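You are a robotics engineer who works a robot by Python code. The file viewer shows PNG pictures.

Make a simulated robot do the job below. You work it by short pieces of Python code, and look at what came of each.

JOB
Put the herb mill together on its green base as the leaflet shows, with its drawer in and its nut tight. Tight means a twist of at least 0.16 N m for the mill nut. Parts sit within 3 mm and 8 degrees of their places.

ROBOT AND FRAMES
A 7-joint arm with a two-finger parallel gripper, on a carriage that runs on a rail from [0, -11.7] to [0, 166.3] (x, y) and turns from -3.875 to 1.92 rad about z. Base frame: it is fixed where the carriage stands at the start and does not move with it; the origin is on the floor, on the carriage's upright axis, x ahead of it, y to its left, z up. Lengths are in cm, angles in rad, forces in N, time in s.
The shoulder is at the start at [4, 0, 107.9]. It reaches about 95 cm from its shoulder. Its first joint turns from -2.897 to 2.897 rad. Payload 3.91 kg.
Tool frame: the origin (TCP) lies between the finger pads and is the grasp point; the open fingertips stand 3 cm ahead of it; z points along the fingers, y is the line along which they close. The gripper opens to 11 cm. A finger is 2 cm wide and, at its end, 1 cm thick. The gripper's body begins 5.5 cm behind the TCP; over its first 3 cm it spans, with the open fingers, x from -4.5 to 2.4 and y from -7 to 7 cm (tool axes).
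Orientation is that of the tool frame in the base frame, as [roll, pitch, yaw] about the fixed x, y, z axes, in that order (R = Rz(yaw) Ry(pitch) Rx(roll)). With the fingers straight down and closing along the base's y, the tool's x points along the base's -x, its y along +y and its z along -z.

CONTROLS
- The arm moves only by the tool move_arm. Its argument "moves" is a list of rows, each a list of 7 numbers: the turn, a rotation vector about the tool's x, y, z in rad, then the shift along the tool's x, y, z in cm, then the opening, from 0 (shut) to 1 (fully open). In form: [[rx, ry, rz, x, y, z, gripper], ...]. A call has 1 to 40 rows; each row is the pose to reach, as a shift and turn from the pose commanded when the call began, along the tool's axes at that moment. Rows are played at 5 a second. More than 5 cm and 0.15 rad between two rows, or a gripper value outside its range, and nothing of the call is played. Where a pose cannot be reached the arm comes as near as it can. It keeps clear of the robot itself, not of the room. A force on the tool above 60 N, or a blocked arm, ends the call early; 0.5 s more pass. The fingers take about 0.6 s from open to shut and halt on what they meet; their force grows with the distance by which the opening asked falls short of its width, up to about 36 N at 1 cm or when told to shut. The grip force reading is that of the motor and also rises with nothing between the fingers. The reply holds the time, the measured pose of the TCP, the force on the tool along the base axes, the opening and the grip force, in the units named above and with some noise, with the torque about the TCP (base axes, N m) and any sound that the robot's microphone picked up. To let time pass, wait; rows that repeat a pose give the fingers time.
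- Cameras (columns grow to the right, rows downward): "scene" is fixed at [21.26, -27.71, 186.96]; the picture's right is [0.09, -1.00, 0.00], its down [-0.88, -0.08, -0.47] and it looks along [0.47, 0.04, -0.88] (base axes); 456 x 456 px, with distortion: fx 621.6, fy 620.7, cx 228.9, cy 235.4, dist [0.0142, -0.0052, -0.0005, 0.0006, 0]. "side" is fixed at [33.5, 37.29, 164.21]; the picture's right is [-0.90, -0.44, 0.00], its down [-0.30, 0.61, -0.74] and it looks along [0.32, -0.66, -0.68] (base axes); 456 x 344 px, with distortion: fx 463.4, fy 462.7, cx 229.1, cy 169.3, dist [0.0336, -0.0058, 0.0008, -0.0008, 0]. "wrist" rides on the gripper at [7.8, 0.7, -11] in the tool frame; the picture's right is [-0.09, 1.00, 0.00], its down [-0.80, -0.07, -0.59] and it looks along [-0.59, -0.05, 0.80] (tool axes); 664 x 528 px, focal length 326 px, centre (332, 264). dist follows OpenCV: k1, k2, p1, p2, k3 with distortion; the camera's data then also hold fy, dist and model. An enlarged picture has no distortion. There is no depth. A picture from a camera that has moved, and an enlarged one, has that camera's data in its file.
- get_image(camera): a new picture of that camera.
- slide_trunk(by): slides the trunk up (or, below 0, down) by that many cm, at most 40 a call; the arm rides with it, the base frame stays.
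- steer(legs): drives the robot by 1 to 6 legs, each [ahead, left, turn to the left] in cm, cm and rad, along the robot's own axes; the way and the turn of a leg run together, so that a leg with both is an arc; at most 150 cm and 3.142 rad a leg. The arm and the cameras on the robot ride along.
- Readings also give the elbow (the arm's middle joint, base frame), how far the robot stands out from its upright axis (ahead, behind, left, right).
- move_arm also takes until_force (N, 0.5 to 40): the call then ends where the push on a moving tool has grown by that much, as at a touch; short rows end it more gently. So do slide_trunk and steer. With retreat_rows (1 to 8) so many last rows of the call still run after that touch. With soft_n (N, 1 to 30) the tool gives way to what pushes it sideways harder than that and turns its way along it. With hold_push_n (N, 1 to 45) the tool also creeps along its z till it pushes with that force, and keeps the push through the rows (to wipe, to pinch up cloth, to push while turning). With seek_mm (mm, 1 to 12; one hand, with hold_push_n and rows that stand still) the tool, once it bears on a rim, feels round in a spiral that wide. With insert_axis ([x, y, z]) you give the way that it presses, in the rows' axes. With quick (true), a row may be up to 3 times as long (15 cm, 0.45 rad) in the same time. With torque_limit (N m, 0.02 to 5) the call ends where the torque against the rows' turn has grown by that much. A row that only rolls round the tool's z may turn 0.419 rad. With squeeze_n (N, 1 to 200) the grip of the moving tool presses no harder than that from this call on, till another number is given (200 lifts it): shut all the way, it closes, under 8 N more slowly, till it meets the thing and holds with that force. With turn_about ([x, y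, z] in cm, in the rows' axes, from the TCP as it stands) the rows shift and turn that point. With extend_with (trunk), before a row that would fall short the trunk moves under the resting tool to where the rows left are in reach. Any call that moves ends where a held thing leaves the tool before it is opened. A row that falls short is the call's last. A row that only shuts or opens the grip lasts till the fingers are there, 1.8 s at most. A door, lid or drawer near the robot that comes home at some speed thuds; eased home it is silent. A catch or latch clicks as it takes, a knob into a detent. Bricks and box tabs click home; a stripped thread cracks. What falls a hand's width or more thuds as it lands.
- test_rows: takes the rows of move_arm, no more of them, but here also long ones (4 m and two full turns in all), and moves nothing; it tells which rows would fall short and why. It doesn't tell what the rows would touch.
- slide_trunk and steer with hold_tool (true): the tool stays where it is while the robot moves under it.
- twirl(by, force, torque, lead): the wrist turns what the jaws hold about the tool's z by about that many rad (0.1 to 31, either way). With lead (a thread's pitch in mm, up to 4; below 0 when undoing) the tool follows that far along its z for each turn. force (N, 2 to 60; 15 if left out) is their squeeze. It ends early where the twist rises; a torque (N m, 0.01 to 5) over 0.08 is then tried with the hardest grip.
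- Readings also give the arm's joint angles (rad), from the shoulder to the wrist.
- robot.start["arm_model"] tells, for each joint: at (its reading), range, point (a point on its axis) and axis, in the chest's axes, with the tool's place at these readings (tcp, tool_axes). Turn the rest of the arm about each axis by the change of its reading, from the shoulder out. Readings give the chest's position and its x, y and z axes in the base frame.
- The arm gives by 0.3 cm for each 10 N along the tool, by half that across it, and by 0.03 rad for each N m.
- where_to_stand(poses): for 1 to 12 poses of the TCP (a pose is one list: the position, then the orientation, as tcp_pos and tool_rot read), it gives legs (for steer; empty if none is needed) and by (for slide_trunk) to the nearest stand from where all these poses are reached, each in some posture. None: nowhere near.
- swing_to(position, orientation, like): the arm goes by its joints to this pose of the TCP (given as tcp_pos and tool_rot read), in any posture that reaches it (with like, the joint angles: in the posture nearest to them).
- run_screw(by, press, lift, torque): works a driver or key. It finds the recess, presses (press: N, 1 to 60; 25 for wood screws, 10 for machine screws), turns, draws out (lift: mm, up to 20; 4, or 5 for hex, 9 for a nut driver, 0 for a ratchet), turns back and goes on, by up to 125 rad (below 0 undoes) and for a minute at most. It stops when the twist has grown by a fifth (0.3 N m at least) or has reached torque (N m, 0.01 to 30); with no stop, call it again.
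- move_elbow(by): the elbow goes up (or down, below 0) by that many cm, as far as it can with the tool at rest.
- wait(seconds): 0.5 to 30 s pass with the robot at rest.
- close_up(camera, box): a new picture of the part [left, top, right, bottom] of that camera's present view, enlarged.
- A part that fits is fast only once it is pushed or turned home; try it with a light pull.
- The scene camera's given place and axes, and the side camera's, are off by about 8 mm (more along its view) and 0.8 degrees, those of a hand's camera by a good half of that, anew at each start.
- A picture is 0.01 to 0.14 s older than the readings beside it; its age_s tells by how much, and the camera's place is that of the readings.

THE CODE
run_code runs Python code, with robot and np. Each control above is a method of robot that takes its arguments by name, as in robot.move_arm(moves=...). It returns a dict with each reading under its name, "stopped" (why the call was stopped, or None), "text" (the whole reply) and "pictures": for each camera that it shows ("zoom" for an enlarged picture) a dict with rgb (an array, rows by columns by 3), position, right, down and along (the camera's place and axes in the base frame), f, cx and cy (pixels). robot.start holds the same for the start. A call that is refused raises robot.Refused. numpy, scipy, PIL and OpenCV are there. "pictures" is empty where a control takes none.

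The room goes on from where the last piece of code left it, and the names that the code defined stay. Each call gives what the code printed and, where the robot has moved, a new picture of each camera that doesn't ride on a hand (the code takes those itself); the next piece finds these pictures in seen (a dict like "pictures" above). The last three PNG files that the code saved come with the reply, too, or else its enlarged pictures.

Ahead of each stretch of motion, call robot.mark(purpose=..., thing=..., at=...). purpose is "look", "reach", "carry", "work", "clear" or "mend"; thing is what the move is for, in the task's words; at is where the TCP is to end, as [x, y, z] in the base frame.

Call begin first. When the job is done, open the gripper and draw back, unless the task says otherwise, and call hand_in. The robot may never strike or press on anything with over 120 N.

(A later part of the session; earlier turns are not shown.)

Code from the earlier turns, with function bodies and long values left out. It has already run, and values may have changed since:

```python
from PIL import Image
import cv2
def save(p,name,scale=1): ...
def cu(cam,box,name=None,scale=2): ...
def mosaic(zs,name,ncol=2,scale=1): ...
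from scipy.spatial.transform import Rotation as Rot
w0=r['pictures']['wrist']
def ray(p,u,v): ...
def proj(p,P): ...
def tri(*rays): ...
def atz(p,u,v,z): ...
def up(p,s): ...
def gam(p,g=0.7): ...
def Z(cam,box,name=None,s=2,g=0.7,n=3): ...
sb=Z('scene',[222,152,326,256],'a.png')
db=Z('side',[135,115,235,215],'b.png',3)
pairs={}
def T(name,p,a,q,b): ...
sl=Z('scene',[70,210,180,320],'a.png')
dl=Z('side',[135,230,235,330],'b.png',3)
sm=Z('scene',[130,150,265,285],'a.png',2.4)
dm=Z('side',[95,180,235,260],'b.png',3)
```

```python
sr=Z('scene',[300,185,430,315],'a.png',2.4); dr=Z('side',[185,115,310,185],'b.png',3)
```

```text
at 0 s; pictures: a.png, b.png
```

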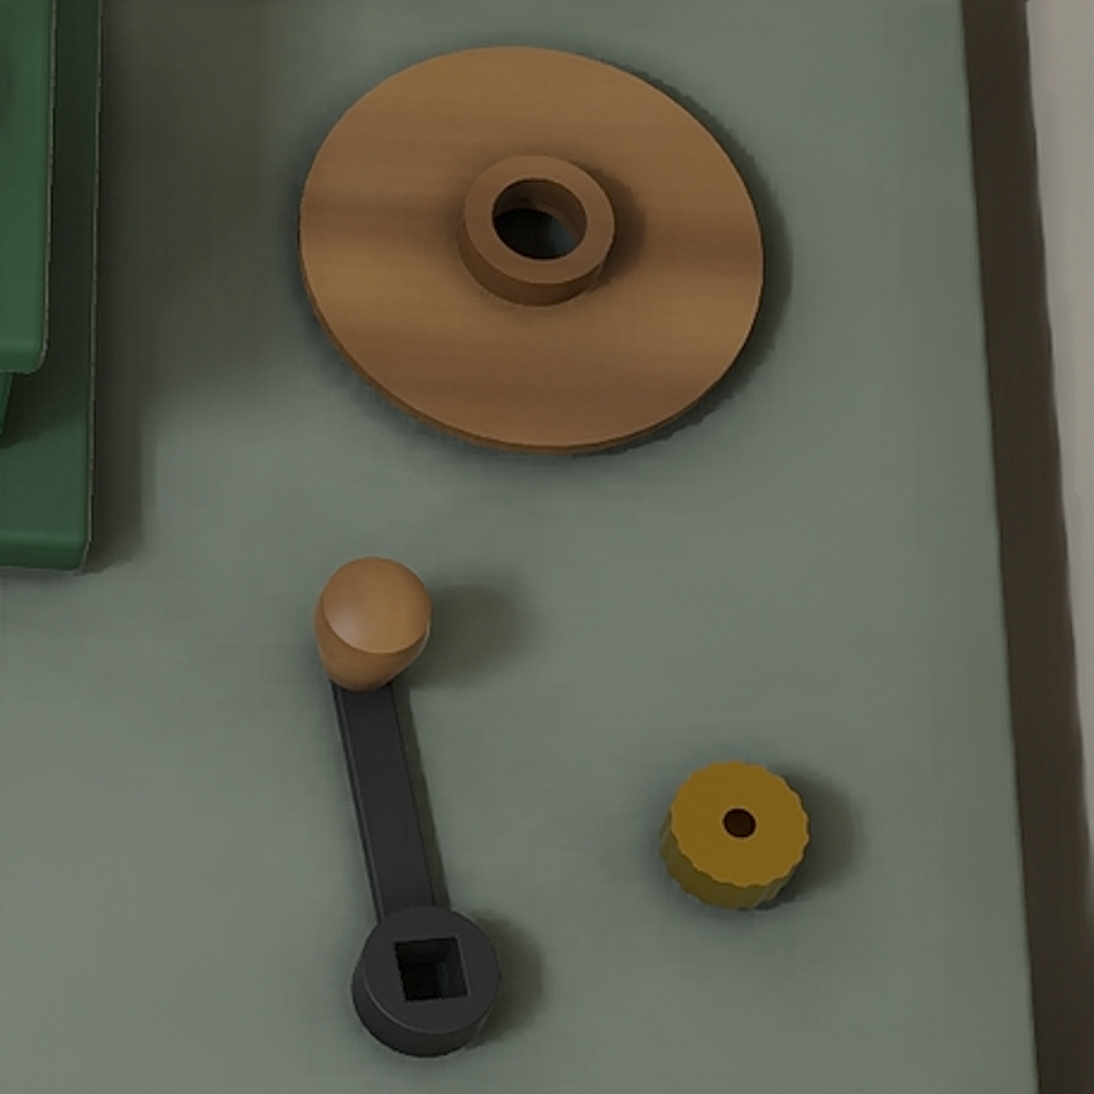

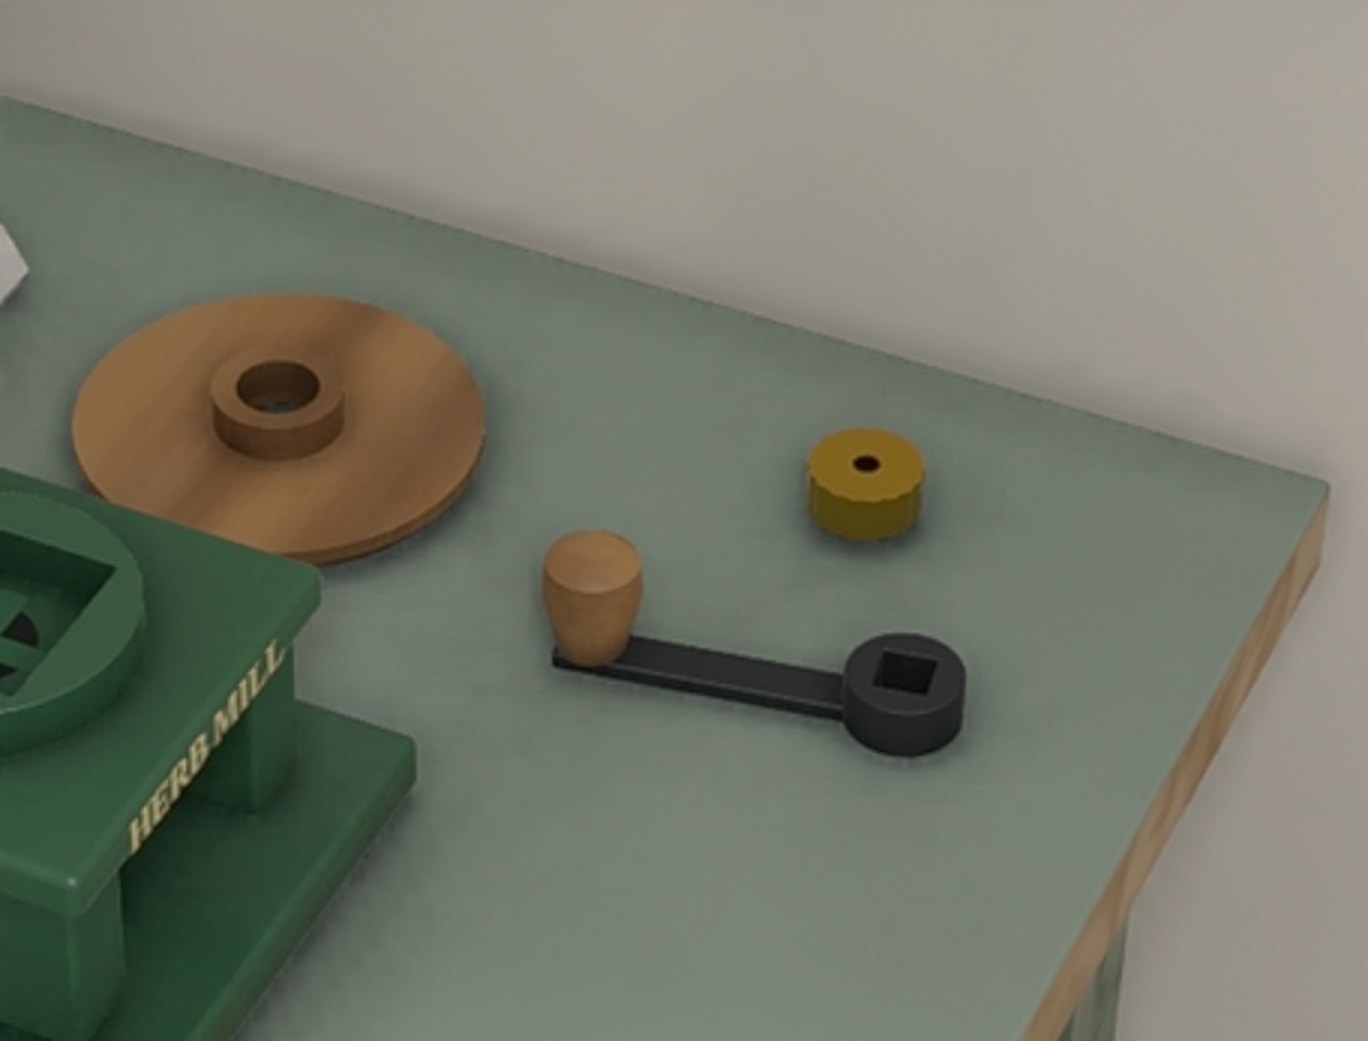

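```python
T('ring_FL',sm,(490,771),dm,(861,616))
T('ring_FR',sm,(689,737),dm,(909,465))
T('ring_NR',sm,(726,916),dm,(1102,491))
T('ring_NL',sm,(522,952),dm,(1059,642))
T('ring_NLb',sm,(528,993),dm,(1060,707))
T('washer_top',sm,(904,978),dm,(1203,426))
T('lid_top',sr,(539,219),dr,(278,386))
T('nut_top',sr,(739,823),dr,(866,463))
T('crank_FL',sr,(394,941),dr,(875,689))
T('crank_FR',sr,(458,936),dr,(883,650))
T('crank_NR',sr,(468,995),dr,(938,656))
T('crank_NL',sr,(403,1001),dr,(930,695))
T('crank_knob',sr,(377,604),dr,(593,560))
def fitcirc(views,z0,c0,r0,fixz=False):
    from scipy.optimize import least_squares
    def res(x):
        z=z0 if fixz else x[3]
        return np.array([np.linalg.norm(atz(p,u,v,z)[:2]-x[:2])-x[2] for p,pts in views for u,v in pts])
    s=least_squares(res,[c0[0],c0[1],r0,z0]); return s.x,np.abs(s.fun).max()
for z in (92,93,94):
    print(z,fitcirc([(sm,[(59,275),(305,73),(517,262),(270,460),(120,150)])],z,(80,-10),5,True),fitcirc([(dm,[(71,520),(350,316),(557,470),(270,672)])],z,(80,-10),5,True))
S0=robot.start['pictures']['scene'];D0=robot.start['pictures']['side']
print(tri(ray(S0,406,12),ray(D0,129,28)),tri(ray(S0,378,176),ray(D0,188,127)),tri(ray(S0,425,343),ray(D0,305,146)))
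```

```text
ring_FL [ 70.937 -16.208  87.768] [0.6 0.6]
ring_FR [ 72.182 -20.509  87.761] [0.6 0.6]
ring_NR [ 67.908 -21.745  87.717] [0.59 0.59]
ring_NL [ 66.648 -17.42   87.786] [0.56 0.56]
ring_NLb [ 66.725 -17.43   85.505] [0.55 0.55]
washer_top [ 67.432 -25.698  86.227] [0.62 0.62]
lid_top [ 80.868 -47.285  87.289] [0.85 0.85]
nut_top [ 67.028 -51.371  86.724] [0.76 0.76]
crank_FL [ 63.821 -44.252  86.461] [0.77 0.77]
crank_FR [ 64.127 -45.583  86.427] [0.72 0.72]
crank_NR [ 62.808 -45.758  86.582] [0.68 0.68]
crank_NL [ 62.496 -44.417  86.618] [0.72 0.72]
crank_knob [ 70.653 -43.594  88.306] [0.76 0.76]
92 (array([ 81.784, -10.678,   5.127,  92.   ]), np.float64(0.08398858656592534)) (array([ 80.365, -11.068,   5.028,  92.   ]), np.float64(0.038372806208974986))
93 (array([ 81.147, -10.857,   5.073,  93.   ]), np.float64(0.08310442316789235)) (array([ 79.716, -10.398,   4.958,  93.   ]), np.float64(0.03784394434620442))
94 (array([ 80.51 , -11.037,   5.019,  94.   ]), np.float64(0.08221996216971217)) (array([79.067, -9.728,  4.889, 94.   ]), np.float64(0.037311677410293065))
(array([104.183, -49.637, 112.621]), [np.float64(1.1459808667545386), np.float64(1.1459808667545441)]) (array([ 89.61 , -50.324,  85.979]), [np.float64(0.9823199742466698), np.float64(0.9823199742466783)]) (array([ 57.54 , -57.839,  84.686]), [np.float64(0.5278000259698513), np.float64(0.527800025969852)])
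at 0 s; pictures: none, as the robot has not moved
```

```python
def show(r): print({k:v for k,v in r.items() if k!='pictures'})
for P in ([79,-30.4,108],[79,-30.4,97],[77,-30.4,108],[76,-30.4,108],[75,-30.4,108],[73,-30.4,108],[80.9,-47.3,89],[67,-51.4,89],[80,-11,94],[61,-8,89]):
    try:
        r=robot.where_to_stand(poses=[P+[np.pi,0,np.pi]]); print(P); show(r)
    except Exception as e: print(P,e)
for uv in [(428/1.6,0),(447/1.6,120/1.6),(473/1.6,290/1.6)]: print(atz(w0,*uv,0))
print(atz(w0,415/1.6,505/1.6,85.3), atz(S0,350,456,0), atz(S0,348,410,0))
```

```text
[79, -30.4, 108]
{'stopped': None, 'text': 'legs: None\nby: None', 'legs': None, 'by': None}
[79, -30.4, 97]
{'stopped': None, 'text': 'legs: None\nby: None', 'legs': None, 'by': None}
[77, -30.4, 108]
{'stopped': None, 'text': 'legs: None\nby: None', 'legs': None, 'by': None}
[76, -30.4, 108]
{'stopped': None, 'text': 'legs: None\nby: None', 'legs': None, 'by': None}
[75, -30.4, 108]
{'stopped': None, 'text': 'legs: None\nby: None', 'legs': None, 'by': None}
[73, -30.4, 108]
{'stopped': None, 'text': 'legs: None\nby: None', 'legs': None, 'by': None}
[80.9, -47.3, 89]
{'stopped': None, 'text': 'legs: None\nby: None', 'legs': None, 'by': None}
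[67, -51.4, 89]
{'stopped': None, 'text': 'legs: None\nby: None', 'legs': None, 'by': None}
[80, -11, 94]
{'stopped': None, 'text': 'legs: None\nby: None', 'legs': None, 'by': None}
[61, -8, 89]
{'stopped': None, 'text': 'legs: []\nby: 0.0', 'legs': [], 'by': 0.0}
[  5.495 -57.985   0.   ]
[ 25.857 -58.036   0.   ]
[ 64.691 -58.373   0.   ]
[ 57.25  -56.517  85.3  ] [ 52.73  -59.632   0.   ] [ 65.709 -59.079   0.   ]
at 0 s; pictures: scene, side
```

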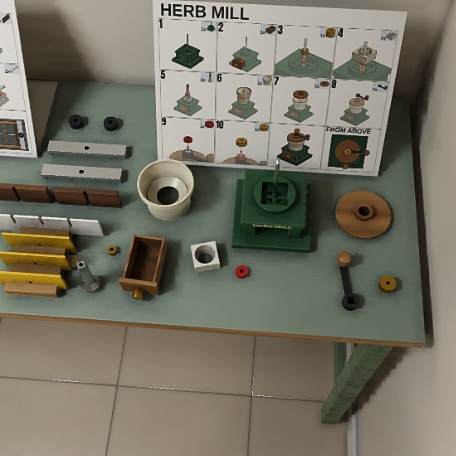

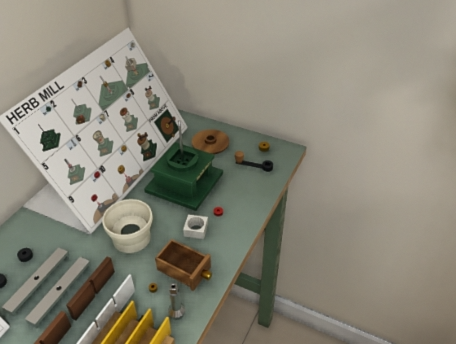

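```python
from scipy.optimize import least_squares
AM=robot.start['arm_model']; q0=np.array(AM['at']); PT=np.array(AM['point']); AX=np.array(AM['axis']); AX/=np.linalg.norm(AX,axis=1)[:,None]; RG=np.array(AM['range'])
def fk(q,chest):
    R=np.eye(3);t=np.zeros(3);pts=[]
    for i in range(7):
        pts.append(R@PT[i]+t+chest)
        Ri=Rot.from_rotvec(AX[i]*(q[i]-q0[i])).as_matrix()
        t=t+R@(PT[i]-Ri@PT[i]); R=R@Ri
    return R@np.array(AM['tcp'])+t+chest, R@np.array(AM['tool_axes']).T, np.array(pts)
def Rt(az,th):
    a=np.radians(az);t=np.radians(th)
    z=np.array([np.sin(t)*np.cos(a),np.sin(t)*np.sin(a),-np.cos(t)])
    x=np.array([np.cos(t)*np.cos(a),np.cos(t)*np.sin(a),np.sin(t)])
    return np.stack([x,np.cross(z,x),z],1)
def ik(P,R,qs,chest,q3=None,w=0.05):
    def res(q):
        p,r,_=fk(q,chest)
        e=[p-P,30*Rot.from_matrix(r@R.T).as_rotvec(),w*(q-qs)]
        if q3 is not None: e.append([2*(q[2]-q3)])
        return np.concatenate(e)
    s=least_squares(res,np.clip(qs,RG[:,0]+1e-3,RG[:,1]-1e-3),bounds=(RG[:,0],RG[:,1]))
    return s.x,np.linalg.norm(s.fun[:6])
ch=np.array([0,-11.7,107.9])
plan=[('pre',[56,-8,104],-3,35),('drawer',[60.6,-8.3,87.6],-3,35),('dr2',[62,-30.4,89.5],0,35),('dr3',[72,-30.4,89.2],0,35),('spacer',[69.5,-2,86],70,35),('rod',[79,-30.4,106],0,35),('rodlow',[79,-30.4,94],0,35),
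('ring',[69.4,-19,87.3],16,35),('cone',[62.5,.5,94],20,35),('conerod',[79,-30.4,115],0,35),('hopper',[80.3,-10.6,92.5],0,35),('lid',[81,-47.3,86.8],-25,40),('crank',[63.3,-45,86],30,30),('crank2',[79,-30.4,106],-71,30),('nut',[67,-51.4,86],-40,35),('n1',[79,-30.4,105],46,35),('n2',[79,-30.4,105],-74,35)]
for q3,q5 in ((1.0,2.1),(-1.0,-2.1)):
    q=np.array([0,1.0,q3,1.2,q5,-0.5,0.])
    for n,G,az,th in plan:
        R=Rt(az,th);P=np.array(G)-R[:,2]*2.3
        q,e=ik(P,R,q,ch,q3); pts=fk(q,ch)[2]
        print(n,q.round(2),round(e,2),'elbow',pts[3].round(0),'wrist',pts[5].round(0),round(np.linalg.norm(pts[5]-pts[1]),1))
    print()
```

```text
pre [ 0.77  0.3   1.    2.15  2.05 -0.4   1.12] 0.0 elbow [ 16. -19. 144.] wrist [ 43.  -7. 123.] 41.9
drawer [ 0.7   0.92  1.    2.09  1.14 -0.72  1.72] 0.0 elbow [ 30. -29. 129.] wrist [ 48.  -8. 106.] 43.8
dr2 [ 1.13  0.94  1.    1.92  1.5  -0.41  0.91] 0.0 elbow [ 20. -39. 129.] wrist [ 49. -30. 108.] 48.7
dr3 [ 0.94  1.1   1.    1.56  1.74 -0.52  0.61] 0.0 elbow [ 27. -38. 123.] wrist [ 59. -30. 108.] 58.0
spacer [ 0.61  1.22  1.    1.41  2.63 -0.68 -1.01] 0.0 elbow [ 36. -30. 119.] wrist [ 65. -14. 105.] 61.2
rod [ 0.76  0.97  1.    1.11  2.27 -0.81  0.15] 0.0 elbow [ 30. -32. 128.] wrist [ 66. -30. 125.] 66.8
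rodlow [ 0.79  1.14  1.    1.23  2.01 -0.65  0.32] 0.0 elbow [ 31. -34. 122.] wrist [ 66. -30. 113.] 64.9
ring [ 0.88  1.08  1.    1.72  1.68 -0.43  0.57] 0.0 elbow [ 29. -36. 124.] wrist [ 57. -23. 106.] 54.0
cone [ 0.59  0.78  1.    1.97  1.55 -0.45  1.12] 0.0 elbow [ 29. -25. 133.] wrist [ 50.  -4. 113.] 47.1
conerod [ 0.7   0.91  1.    0.92  2.39 -0.99  0.05] 0.0 elbow [ 30. -29. 130.] wrist [ 66. -30. 134.] 69.6
hopper [ 0.51  1.13  1.    1.31  1.71 -0.72  0.84] 0.0 elbow [ 36. -26. 122.] wrist [ 67. -11. 111.] 63.3
lid [ 0.79  1.39  1.    0.87  1.69 -0.66  0.63] 0.0 elbow [ 33. -36. 113.] wrist [ 68. -41. 104.] 70.3
crank [ 1.2   1.23  1.    1.33  2.52 -0.75 -0.87] 0.0 elbow [ 20. -44. 119.] wrist [ 53. -51. 106.] 63.0
crank2 [ 0.29  1.21  1.    0.43  1.72 -1.54  1.29] 0.0 elbow [ 40. -19. 119.] wrist [ 75. -20. 126.] 73.9
nut [ 1.09  1.22  1.    1.39  1.43 -0.76  1.17] 0.0 elbow [ 24. -42. 119.] wrist [ 57. -43. 105.] 61.6
n1 [ 0.63  1.21  1.    0.53  2.75 -1.29 -1.05] 0.0 elbow [ 35. -30. 120.] wrist [ 70. -40. 124.] 73.4
n2 [ 0.31  1.21  1.    0.53  1.63 -1.53  1.42] 0.0 elbow [ 39. -20. 120.] wrist [ 75. -18. 124.] 73.4

pre [-0.99  0.3  -1.    2.15 -2.46 -0.26 -0.47] 0.0 elbow [ 14.  -2. 144.] wrist [ 43.  -7. 123.] 41.9
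drawer [-0.21  0.61 -0.12  2.09 -2.86  0.15 -0.11] 0.36 elbow [ 28.  -7. 137.] wrist [ 48.  -7. 106.] 43.9
dr2 [-0.34  0.94 -1.    1.92 -1.31 -0.84 -1.73] 0.0 elbow [ 35.  -4. 129.] wrist [ 49. -30. 108.] 48.7
dr3 [-0.29  1.1  -1.    1.56 -1.42 -0.84 -1.4 ] 0.0 elbow [ 38.  -5. 123.] wrist [ 59. -30. 108.] 58.0
spacer [-0.52  1.22 -1.    1.41 -1.47 -1.37 -2.09] 0.0 elbow [ 37.   4. 119.] wrist [ 65. -14. 105.] 61.2
rod [-0.17  0.97 -1.    1.11 -1.9  -0.98 -0.87] 0.0 elbow [ 37.  -9. 128.] wrist [ 66. -30. 125.] 66.8
rodlow [-0.2   1.14 -1.    1.23 -1.64 -0.87 -1.08] 0.0 elbow [ 39.  -8. 122.] wrist [ 66. -30. 113.] 64.9
ring [-0.47  1.08 -1.    1.72 -1.31 -0.93 -1.68] 0.0 elbow [ 36.   1. 124.] wrist [ 57. -23. 106.] 54.0
cone [-0.93  0.78 -1.    1.98 -1.45 -0.65 -1.51] 0.0 elbow [ 24.   9. 133.] wrist [ 50.  -4. 113.] 47.1
conerod [-0.11  0.91 -1.    0.92 -2.03 -1.12 -0.71] 0.0 elbow [ 35. -11. 130.] wrist [ 66. -30. 134.] 69.6
hopper [-0.54  1.13 -1.    1.31 -1.73 -0.71 -0.79] 0.0 elbow [ 36.   4. 122.] wrist [ 67. -11. 111.] 63.3
lid [ 0.08  1.39 -1.    0.87 -1.7  -0.66 -0.62] 0.0 elbow [ 41. -18. 113.] wrist [ 68. -41. 104.] 70.3
crank [ 0.14  1.23 -1.    1.33 -1.56 -1.3  -1.96] 0.0 elbow [ 40. -20. 119.] wrist [ 53. -51. 106.] 63.0
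crank2 [-0.07  1.21 -1.    0.43 -2.65 -1.38  0.97] 0.0 elbow [ 40. -12. 119.] wrist [ 75. -20. 126.] 73.9
nut [-0.02  1.22 -1.    1.39 -1.6  -0.6  -0.77] 0.0 elbow [ 40. -14. 119.] wrist [ 57. -43. 105.] 61.6
n1 [ 0.18  1.21 -1.    0.53 -1.63 -1.53 -1.42] 0.0 elbow [ 39. -21. 120.] wrist [ 70. -40. 124.] 73.4
n2 [-0.14  1.21 -1.    0.53 -2.75 -1.29  1.05] 0.0 elbow [ 40. -10. 120.] wrist [ 75. -18. 124.] 73.4
at 0 s; pictures: none, as the robot has not moved
```

```python
ch0=np.array([0,0,107.9])
for q3 in (-1.0,-1.3):
    q=np.array([-0.5,0.5,q3,2.0,-2.0,-0.6,-1.0])
    for n,G,az,th in [('pre',[55,-16,109],-3,35),('pre2',[58,-10,96],-3,35),('drawer',[60.6,-8.3,87.6],-3,35)]:
        R=Rt(az,th);P=np.array(G)-R[:,2]*2.3
        q,e=ik(P,R,q,ch0,q3); pts=fk(q,ch0)[2]
        print(n,q.round(2),round(e,2),'elbow',pts[3].round(0),'wrist',pts[5].round(0))
        if n=='pre':
            for s in np.linspace(0,1,9):
                p,r,pp=fk(q0+(q-q0)*s,ch0); print('   ',p.round(0),r[:,2].round(2),pp[3].round(0))
```

```text
pre [-0.5   0.24 -1.    2.03 -2.27 -0.55 -1.04] 0.0 elbow [ 15.   3. 144.] wrist [ 42. -15. 128.]
    [ 21. -39. 119.] [-0.  0. -1.] [  7.  -6. 145.]
    [ 22. -44. 118.] [-0.14 -0.29 -0.95] [  8.  -6. 145.]
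    [ 25. -47. 119.] [-0.14 -0.56 -0.82] [  9.  -6. 145.]
    [ 31. -49. 120.] [-0.   -0.76 -0.66] [ 11.  -6. 145.]
    [ 39. -47. 121.] [ 0.24 -0.82 -0.53] [ 12.  -5. 145.]
    [ 47. -42. 121.] [ 0.5  -0.72 -0.48] [ 14.  -3. 145.]
    [ 53. -34. 119.] [ 0.68 -0.51 -0.53] [ 14.  -2. 145.]
    [ 56. -24. 115.] [ 0.71 -0.25 -0.66] [ 15.   0. 144.]
    [ 54. -16. 111.] [ 0.57 -0.03 -0.82] [ 15.   3. 144.]
pre2 [-0.59  0.61 -1.    2.13 -1.47 -0.56 -1.58] 0.0 elbow [ 25.  10. 138.] wrist [ 45.  -9. 115.]
drawer [-0.61  0.93 -1.    2.07 -1.14 -0.7  -1.69] 0.0 elbow [ 32.  16. 129.] wrist [ 48.  -8. 106.]
pre [-0.71  0.38 -1.3   2.03 -2.05 -0.68 -1.19] 0.0 elbow [ 18.   7. 143.] wrist [ 42. -15. 128.]
    [ 21. -39. 119.] [-0.  0. -1.] [  7.  -6. 145.]
    [ 22. -44. 117.] [-0.13 -0.28 -0.95] [  8.  -7. 145.]
    [ 25. -48. 117.] [-0.13 -0.54 -0.83] [ 11.  -7. 145.]
    [ 32. -49. 118.] [-0.   -0.73 -0.68] [ 13.  -6. 145.]
    [ 40. -48. 119.] [ 0.23 -0.8  -0.56] [ 15.  -5. 144.]
    [ 47. -43. 118.] [ 0.48 -0.71 -0.51] [ 17.  -3. 144.]
    [ 53. -34. 117.] [ 0.66 -0.51 -0.55] [ 18.   0. 143.]
    [ 56. -25. 114.] [ 0.7  -0.25 -0.67] [ 18.   4. 143.]
    [ 54. -16. 111.] [ 0.57 -0.03 -0.82] [ 18.   7. 143.]
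pre2 [-0.76  0.87 -1.3   2.13 -1.37 -0.85 -1.51] 0.0 elbow [ 28.  18. 132.] wrist [ 45.  -9. 115.]
drawer [-0.77  1.24 -1.3   2.07 -1.08 -1.03 -1.48] 0.0 elbow [ 33.  23. 119.] wrist [ 48.  -8. 106.]
at 0 s; pictures: none, as the robot has not moved
```

```python
HP=np.array([[x,y,3] for x in(-1,1) for y in(-6.5,6.5)]+[[x,y,z] for x in(-4.5,2.4) for y in(-7,7) for z in(-5.5,-8.5)]+[[10.5,y,z] for y in(-2.5,3.5) for z in(-9.5,-14)])
R=Rt(-3,35);Ppre=np.array([55,-16,109])-R[:,2]*2.3
qpre,e=ik(Ppre,R,np.array([-0.6,0.3,-1.15,2.0,-2.1,-0.6,-1.1]),ch0,-1.15);print(qpre,e)
for s in np.linspace(0,1,11):
    p,r,pp=fk(q0+(qpre-q0)*s,ch0); H=p+HP@r.T; print(round(s,1),H.min(0).round(1))
print(Ppre,Rot.from_matrix(R).as_euler('xyz'))
print(tri(ray(S0,421,75),ray(D0,129,28)))
```

```text
[-0.616  0.296 -1.15   2.032 -2.17  -0.6   -1.109] 1.744168361918886e-05
0.0 [ 10.3 -46.1 116.2]
0.1 [ 11.7 -49.9 113.6]
0.2 [ 14.1 -53.2 112.6]
0.3 [ 18.  -54.9 112.9]
0.4 [ 23.1 -54.2 113.9]
0.5 [ 28.7 -50.7 114.9]
0.6 [ 35.  -47.9 115.3]
0.7 [ 40.  -43.5 114.7]
0.8 [ 42.7 -37.1 113.1]
0.9 [ 44.4 -29.8 110.6]
1.0 [ 44.8 -22.9 107.9]
[ 53.683 -15.931 110.884] [ 3.142 -0.611 -0.052]
(array([102.401, -53.117, 107.652]), [np.float64(4.092568333430126), np.float64(4.092568333430141)])
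at 0 s; pictures: none, as the robot has not moved
```

```python
rs=[robot.get_image(camera='wrist') for _ in range(8)]
print(rs[0].keys())
for r in rs: 
    p=r['pictures']['wrist']; print(p['position'],np.array2string(p['along'],precision=4),np.array2string(p['right'],precision=4),r.get('tcp_pos'))
fL=Z('wrist',[140,200,270,340],'a.png',1.6,0.5); fR=Z('wrist',[420,185,550,325],'b.png',1.6,0.5)
print({k:v for k,v in fL.items() if k!='rgb'},fL['rgb'].shape)
```

```text
dict_keys(['stopped', 'text', 'taken', 'pictures'])
[ 12.99 -38.41 130.13] [ 0.5927 -0.053  -0.8036] [ 0.088   0.9961 -0.0008] None
[ 12.99 -38.41 130.13] [ 0.5927 -0.053  -0.8036] [ 0.088   0.9961 -0.0008] None
[ 12.99 -38.41 130.13] [ 0.5927 -0.053  -0.8036] [ 0.088   0.9961 -0.0008] None
[ 12.99 -38.41 130.13] [ 0.5927 -0.053  -0.8036] [ 0.088   0.9961 -0.0008] None
[ 12.99 -38.41 130.13] [ 0.5927 -0.053  -0.8036] [ 0.088   0.9961 -0.0008] None
[ 12.99 -38.41 130.13] [ 0.5927 -0.053  -0.8036] [ 0.088   0.9961 -0.0008] None
[ 12.99 -38.41 130.13] [ 0.5927 -0.053  -0.8036] [ 0.088   0.9961 -0.0008] None
[ 12.99 -38.41 130.13] [ 0.5927 -0.053  -0.8036] [ 0.088   0.9961 -0.0008] None
{'position': array([ 12.99, -38.41, 130.13]), 'right': array([ 0.088,  0.996, -0.001]), 'down': array([ 0.801, -0.07 ,  0.595]), 'along': array([ 0.593, -0.053, -0.804]), 'f': 1964.1599999999999, 'cx': 1297.9, 'cy': 386.54, 'age_s': 0.028} (845, 1062, 3)
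at 0 s; pictures: a.png, b.png
```

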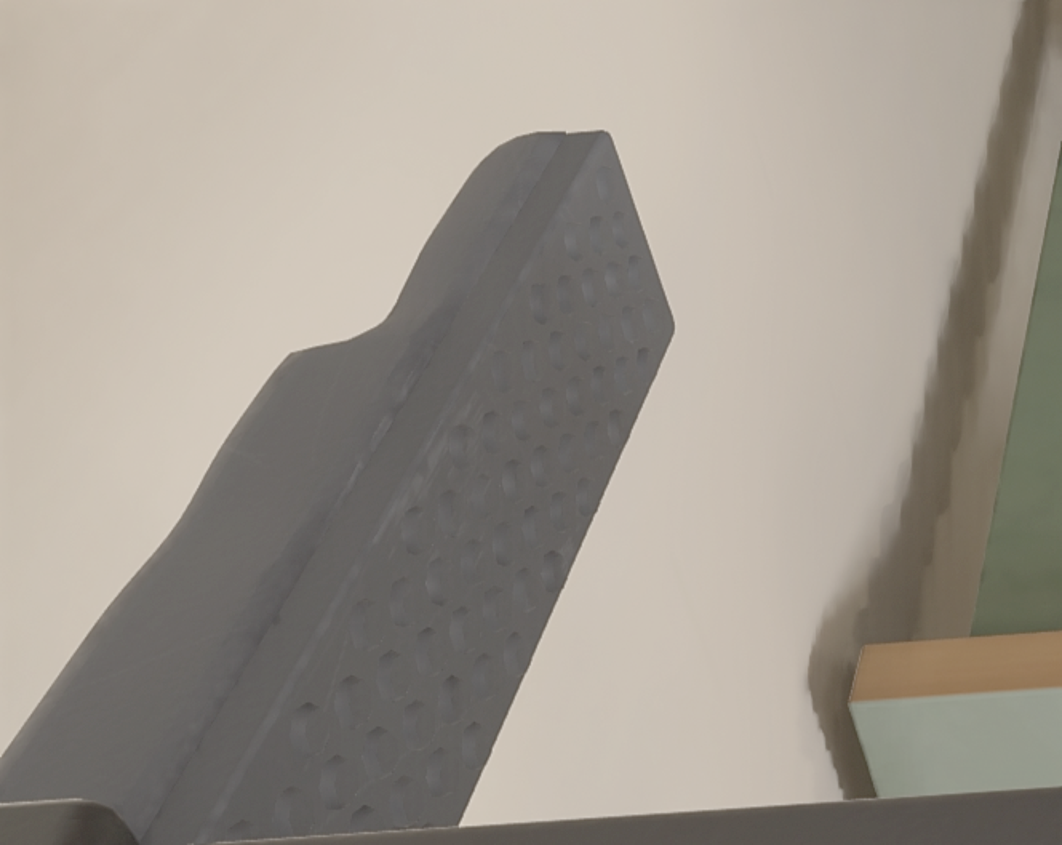

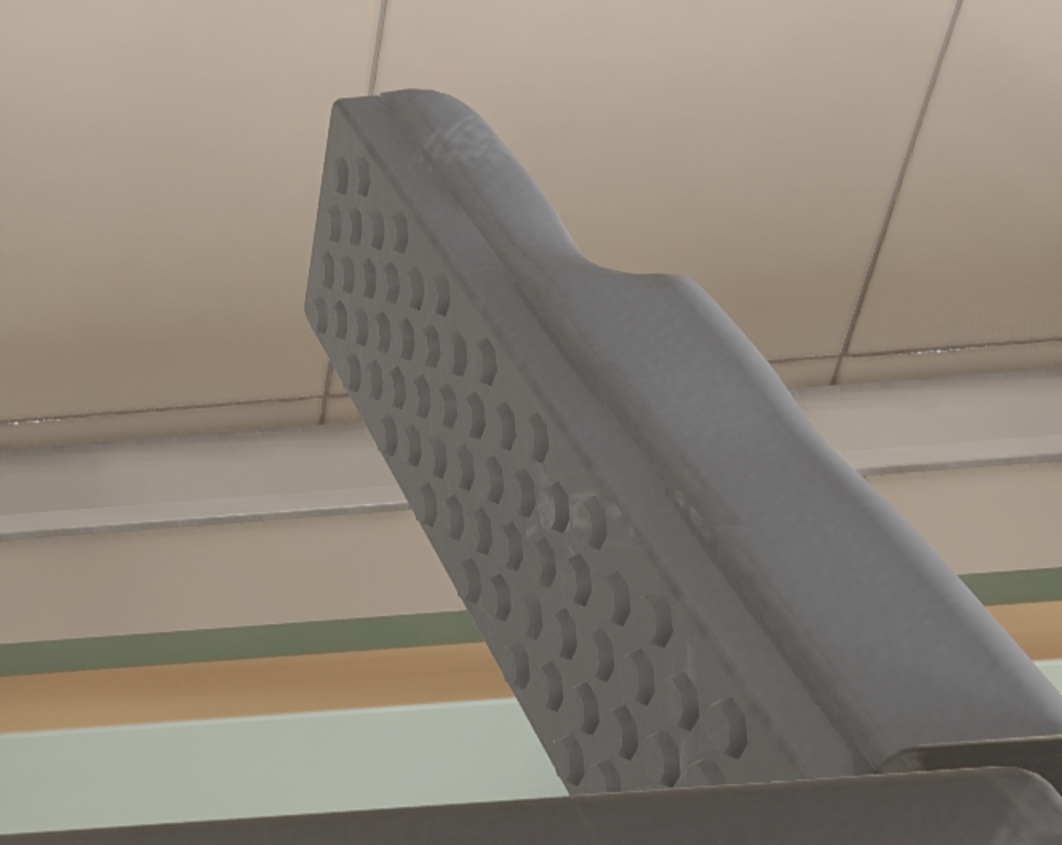

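```python
from scipy.spatial.transform import Slerp
last=robot.start; LOG=[]
def pose(r=None):
    r=r or last
    return np.array(r['tcp_pos'],float),Rot.from_euler('xyz',r['tool_rot']).as_matrix()
GZ=2.3
def azth(R): return np.degrees(np.arctan2(R[0,1],-R[1,1])),np.degrees(np.arctan2(R[2,0],-R[2,2])),np.degrees(np.arcsin(R[2,1]))
def Gnow():
    p,R=pose(); return p+R[:,2]*GZ
def upd(r):
    global last; last=r; LOG.append({k:v for k,v in r.items() if k!='pictures'})
    p,R=pose()
    print('t',r['time'],'G',Gnow().round(2),'az,th,roll',np.round(azth(R),2),'F',r['ft_force'],'M',r['moment'],'w',r['grip_width'],'gf',r['grip_force'],'stop',r['stopped'])
    print('   q',r['joint angles'],'chest',r['chest position'],{k:v for k,v in r.items() if k not in robot.start})
    return r
def tcp_of(G,az,th): return np.array(G,float)-Rt(az,th)[:,2]*GZ
def mark(purpose,thing,G,az,th): robot.mark(purpose=purpose,thing=thing,at=[float(round(v,1)) for v in tcp_of(G,az,th)])
grip_cmd=1.0
def rows_for(wps,step=4.0,rstep=0.12,blend=0.0,ease=True,start=None):
    # wps: list of (G, R, opening cm or None)
    p0,R0=start or pose(); G=[p0+R0[:,2]*GZ];Rs=[R0];g=[grip_cmd]
    for w in wps:
        G.append(np.array(w[0],float));Rs.append(w[1]);g.append(g[-1] if w[2] is None else w[2]/11.0)
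    G=np.array(G)
    cost=[max(np.linalg.norm(G[i+1]-G[i])/step,Rot.from_matrix(Rs[i].T@Rs[i+1]).magnitude()/rstep,1e-3) for i in range(len(G)-1)]
    S=np.concatenate([[0],np.cumsum(cost)]); sl_=Slerp(S,Rot.from_matrix(Rs))
    L=S[-1]
    if ease and L>1.0:
        n=int(np.ceil(L+1.0)); wts=np.ones(n); wts[0]=.5; wts[-1]=.5
    else: n=max(1,int(np.ceil(L))); wts=np.ones(n)
    ss=np.minimum(np.cumsum(wts)/wts.sum()*L,L)
    def Gat(s): return np.array([np.interp(s,S,G[:,k]) for k in range(3)])
    rows=[]
    for s in ss:
        b=min(blend,s,L-s)
        Gs=np.mean([Gat(s+d) for d in np.linspace(-b,b,9)],0); R=sl_(s).as_matrix()
        p=Gs-R[:,2]*GZ
        rows.append([*Rot.from_matrix(R0.T@R).as_rotvec(),*(R0.T@(p-p0)),float(np.clip(np.interp(s,S,g),0,1))])
    return [[float(v) for v in r] for r in rows]
def go(wps,step=4.0,rstep=0.12,blend=0.0,ease=True,**kw):
    global grip_cmd
    rows=rows_for(wps,step,rstep,blend,ease)
    r=robot.move_arm(moves=rows,**kw); grip_cmd=rows[-1][6]; return upd(r)
def test(wps,step=4.0,rstep=0.12,blend=0.0):
    print(robot.test_rows(moves=rows_for(wps,step,rstep,blend))['text'])
def grip(w,**kw):
    global grip_cmd
    grip_cmd=w/11.0
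    return upd(robot.move_arm(moves=[[0,0,0,0,0,0,grip_cmd]],**kw))
FOBS=[(fL,(608,129),(1,-1),11.0),(fL,(676,328),(-1,-1),11.0),(fR,(334,98),(1,1),11.0),(fR,(304,310),(-1,1),11.0)]
p,R0_=pose()
for z,uv,(sx,sy),w in FOBS: print(uv,proj(z,p+R0_@np.array([sx,sy*w/2,3])))
fL['tp']=fR['tp']=w0['tp']=pose()
mark('reach','drawer',[60.6,-8.3,87.6],-3,35)
go([([28,-32,116.5],R0_,6.0)])
upd(robot.swing_to(position=Ppre.tolist(),orientation=Rot.from_matrix(Rt(-3,35)).as_euler('xyz').tolist(),like=qpre.tolist()))
def W(name=None,s=1.8,g=0.8):
    z=robot.get_image(camera='wrist')['pictures']['wrist']; z=up(z,s); z['tp']=pose(); z['w']=last['grip_width']
    if name: save(gam(z,g),name)
    return z
w1=W('a.png',2)
```

```text
(608, 129) [603.118  83.457]
(676, 328) [672.613 292.145]
(334, 98) [319.133  62.297]
(304, 310) [288.329 286.668]
t 1.3 G [ 28.05 -31.7  116.57] az,th,roll [179.97   0.11  -0.03] F [0.0, 0.7, 0.1] M [0.03, -0.01, -0.04] w 5.96 gf 0.1 stop None
   q [1.0, 0.012, 0.077, 1.843, -0.003, 1.285, -0.922] chest [-0.04, 0.08, 107.88] {"joints allow a turn about the tool's z of": [3.84, -2.094]}
t 5.3 G [ 54.92 -15.91 108.89] az,th,roll [-3.12 35.07  0.12] F [-0.3, 0.0, -0.3] M [-0.02, 0.02, -0.01] w 5.96 gf 0.0 stop None
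   q [-0.588, 0.276, -1.108, 2.035, -2.201, -0.578, -1.087] chest [-0.06, 0.09, 107.9] {}
at 5 s; pictures: scene, side, a.png
```

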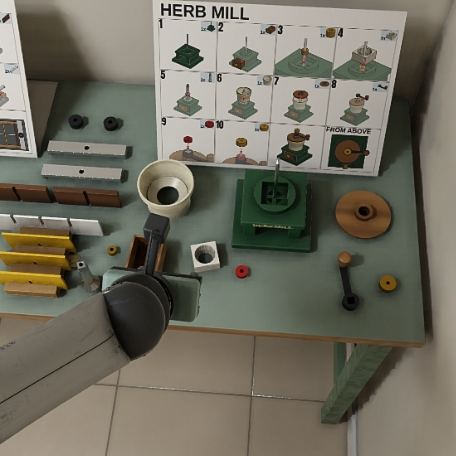

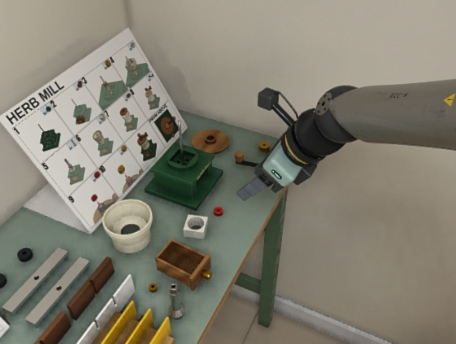

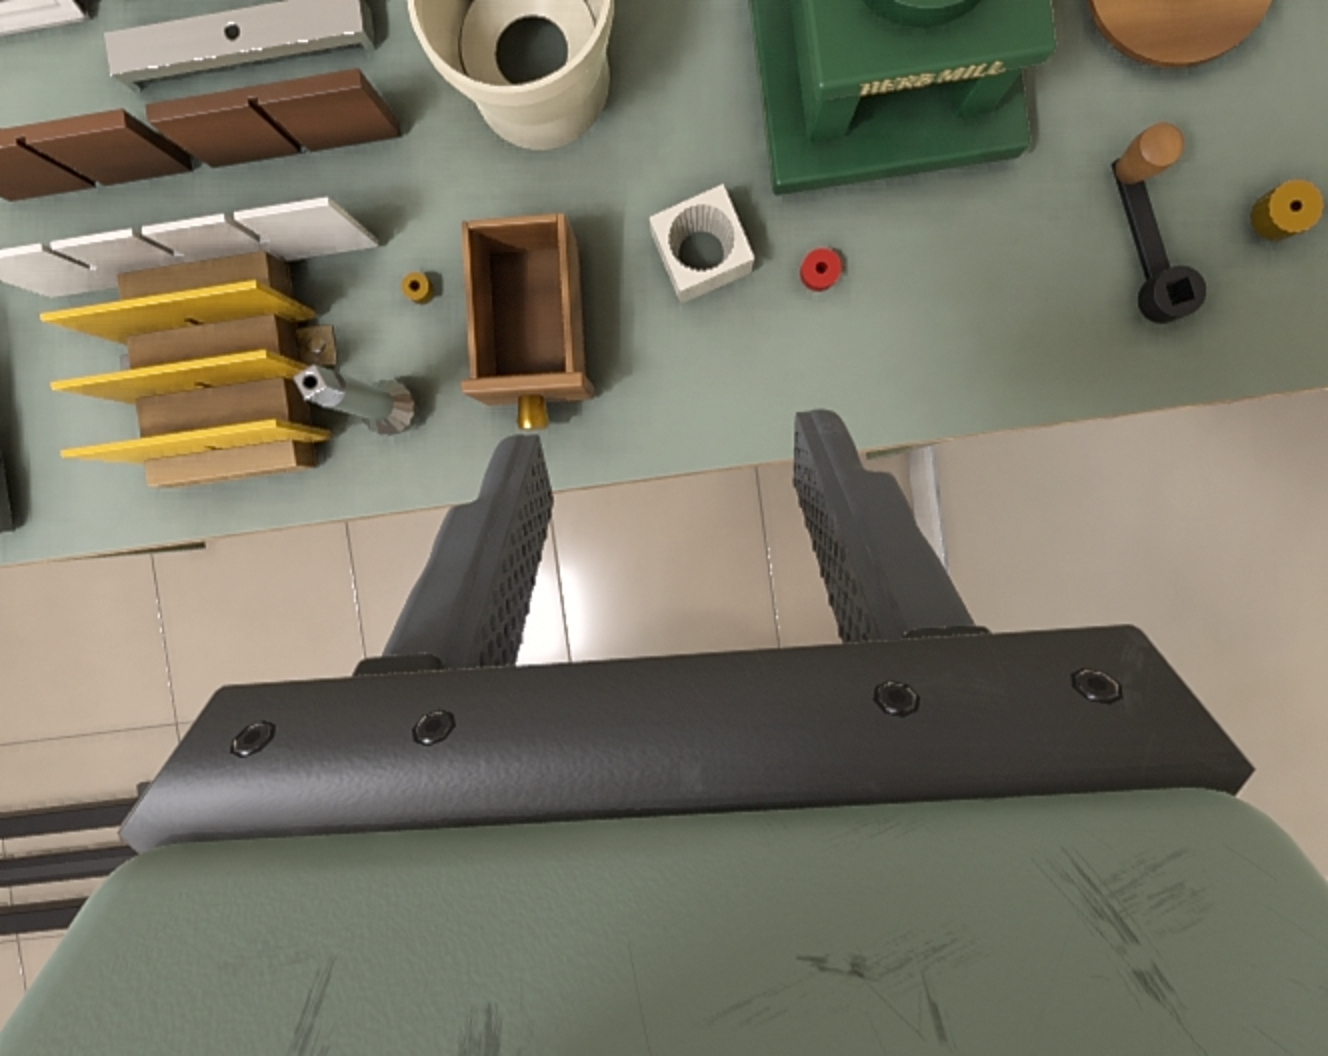

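```python
def ZW(box,name=None,s=1.6,g=0.8):
    z=Z('wrist',box,name,s,g,n=2); z['tp']=pose(); z['w']=last['grip_width']; return z
def ZD(box,name=None,s=3,g=0.6):
    z=Z('side',box,name,s,g,n=2); z['tp']=pose(); z['w']=last['grip_width']; return z
w1a=ZW([140,95,310,255],'a.png'); w1b=ZW([310,80,470,250],'b.png'); h1=ZD([225,80,345,210],'c.png')
```

```text
at 5 s; pictures: a.png, b.png, c.png
```

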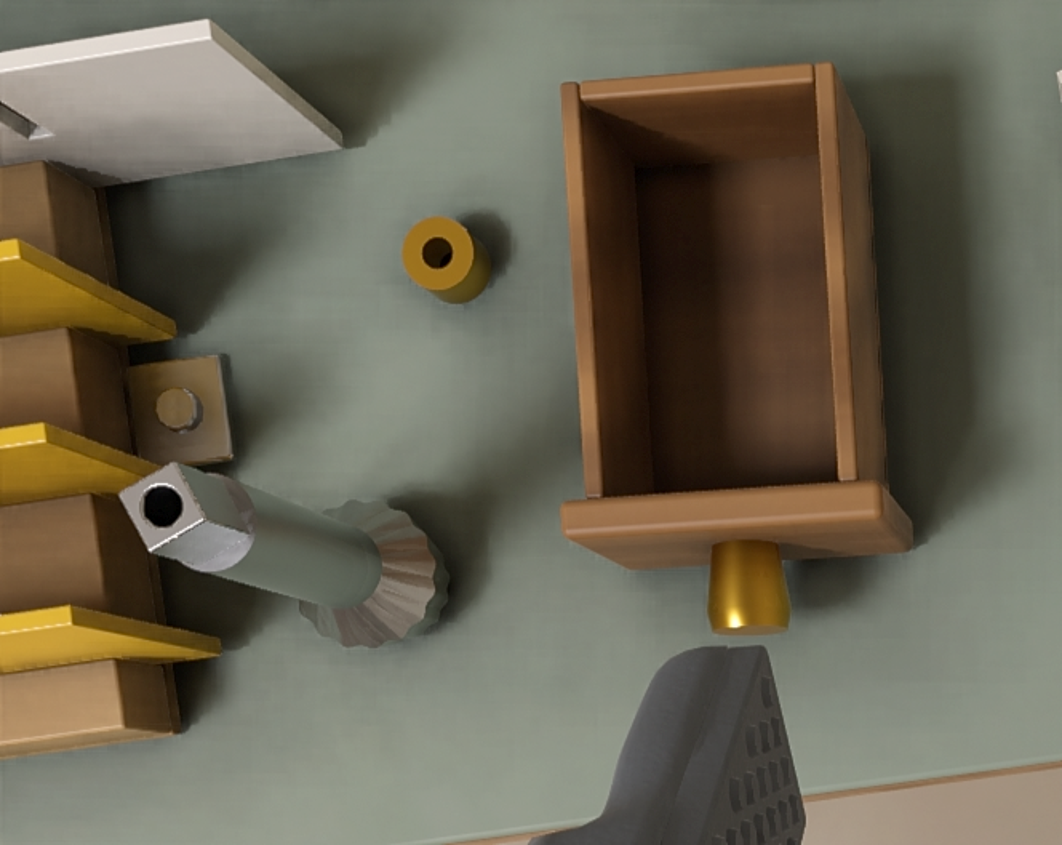

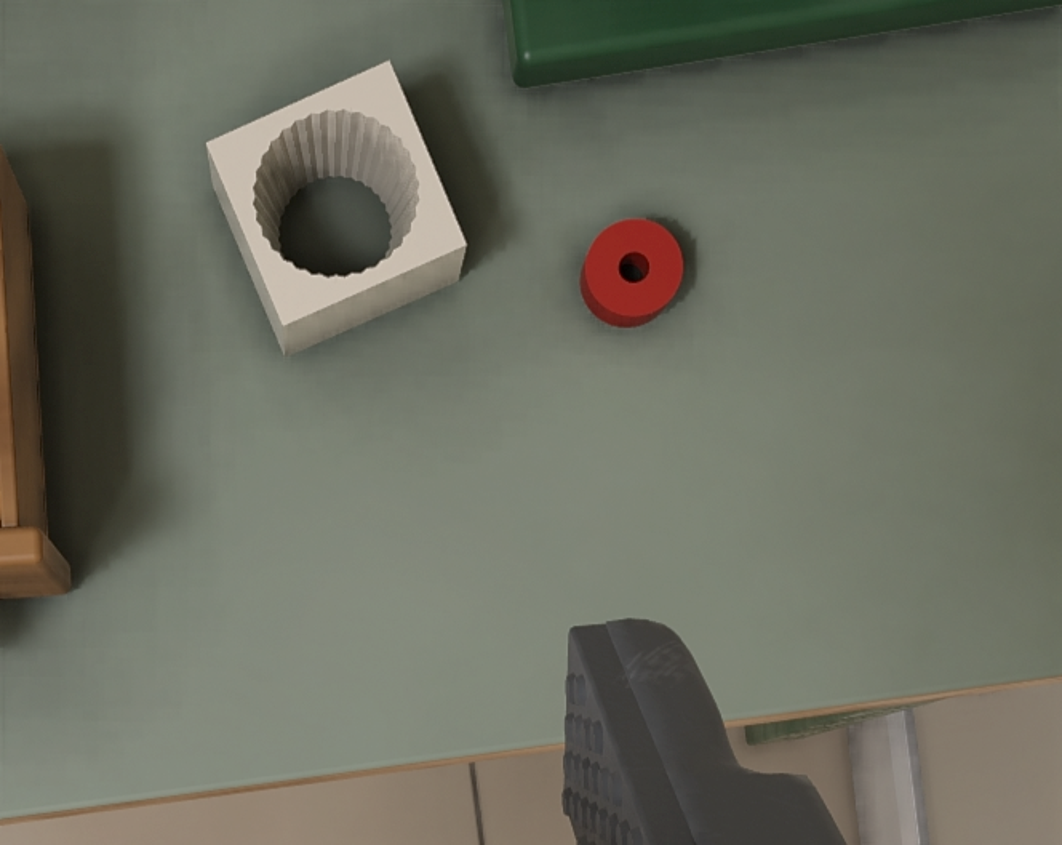

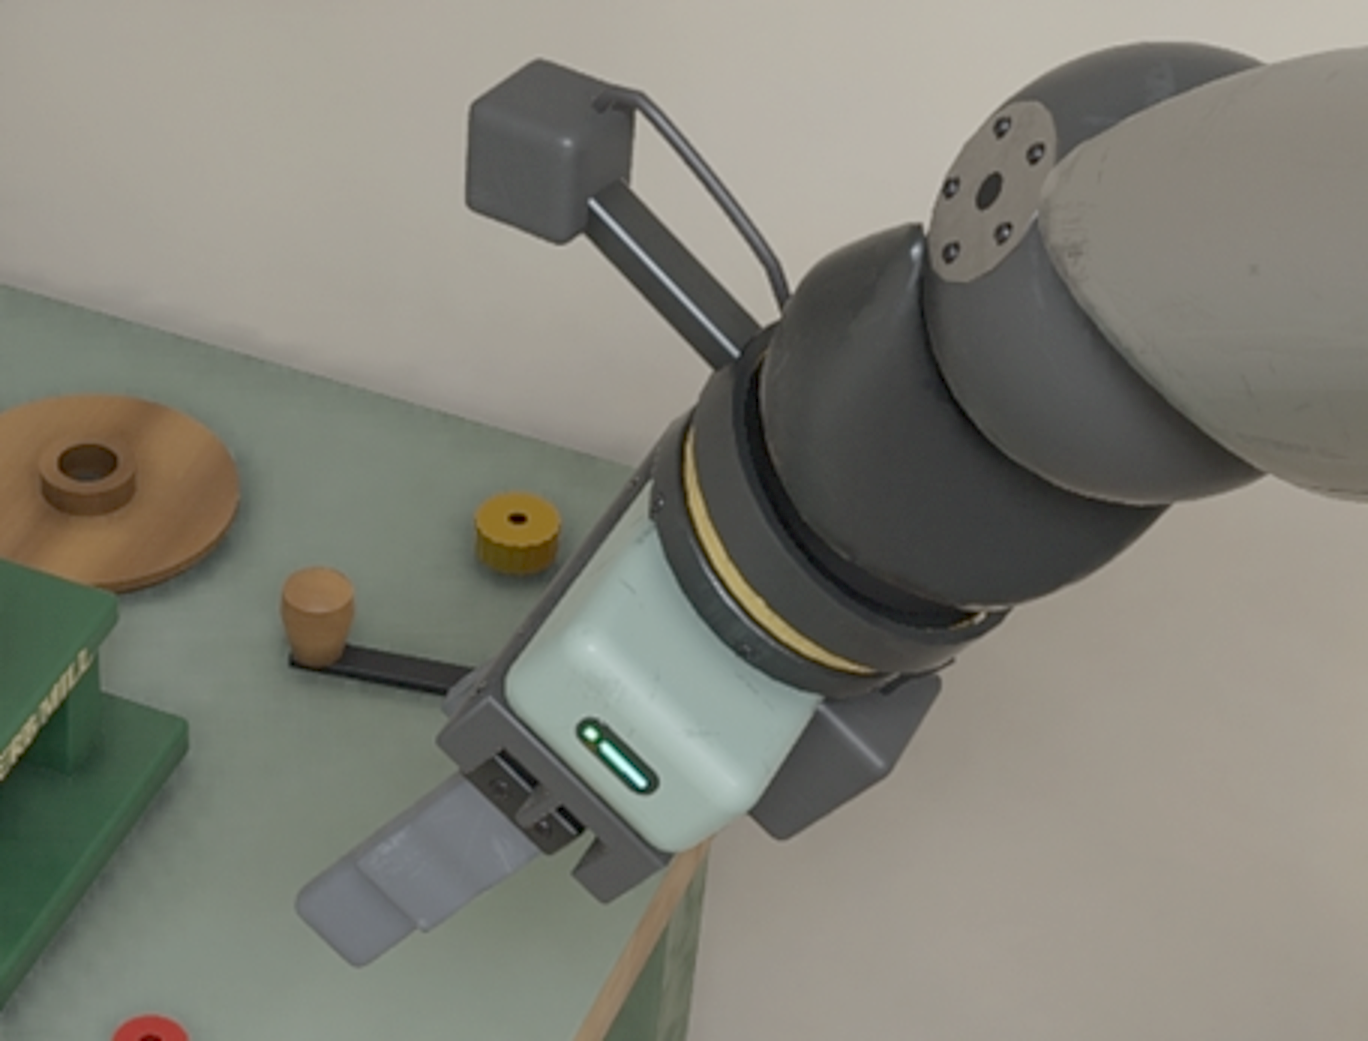

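```python
w1c=ZW([530,55,664,170],'a.png'); h1b=ZD([215,160,291,217],'b.png',2.5)
```

```text
at 5 s; pictures: a.png, b.png
```

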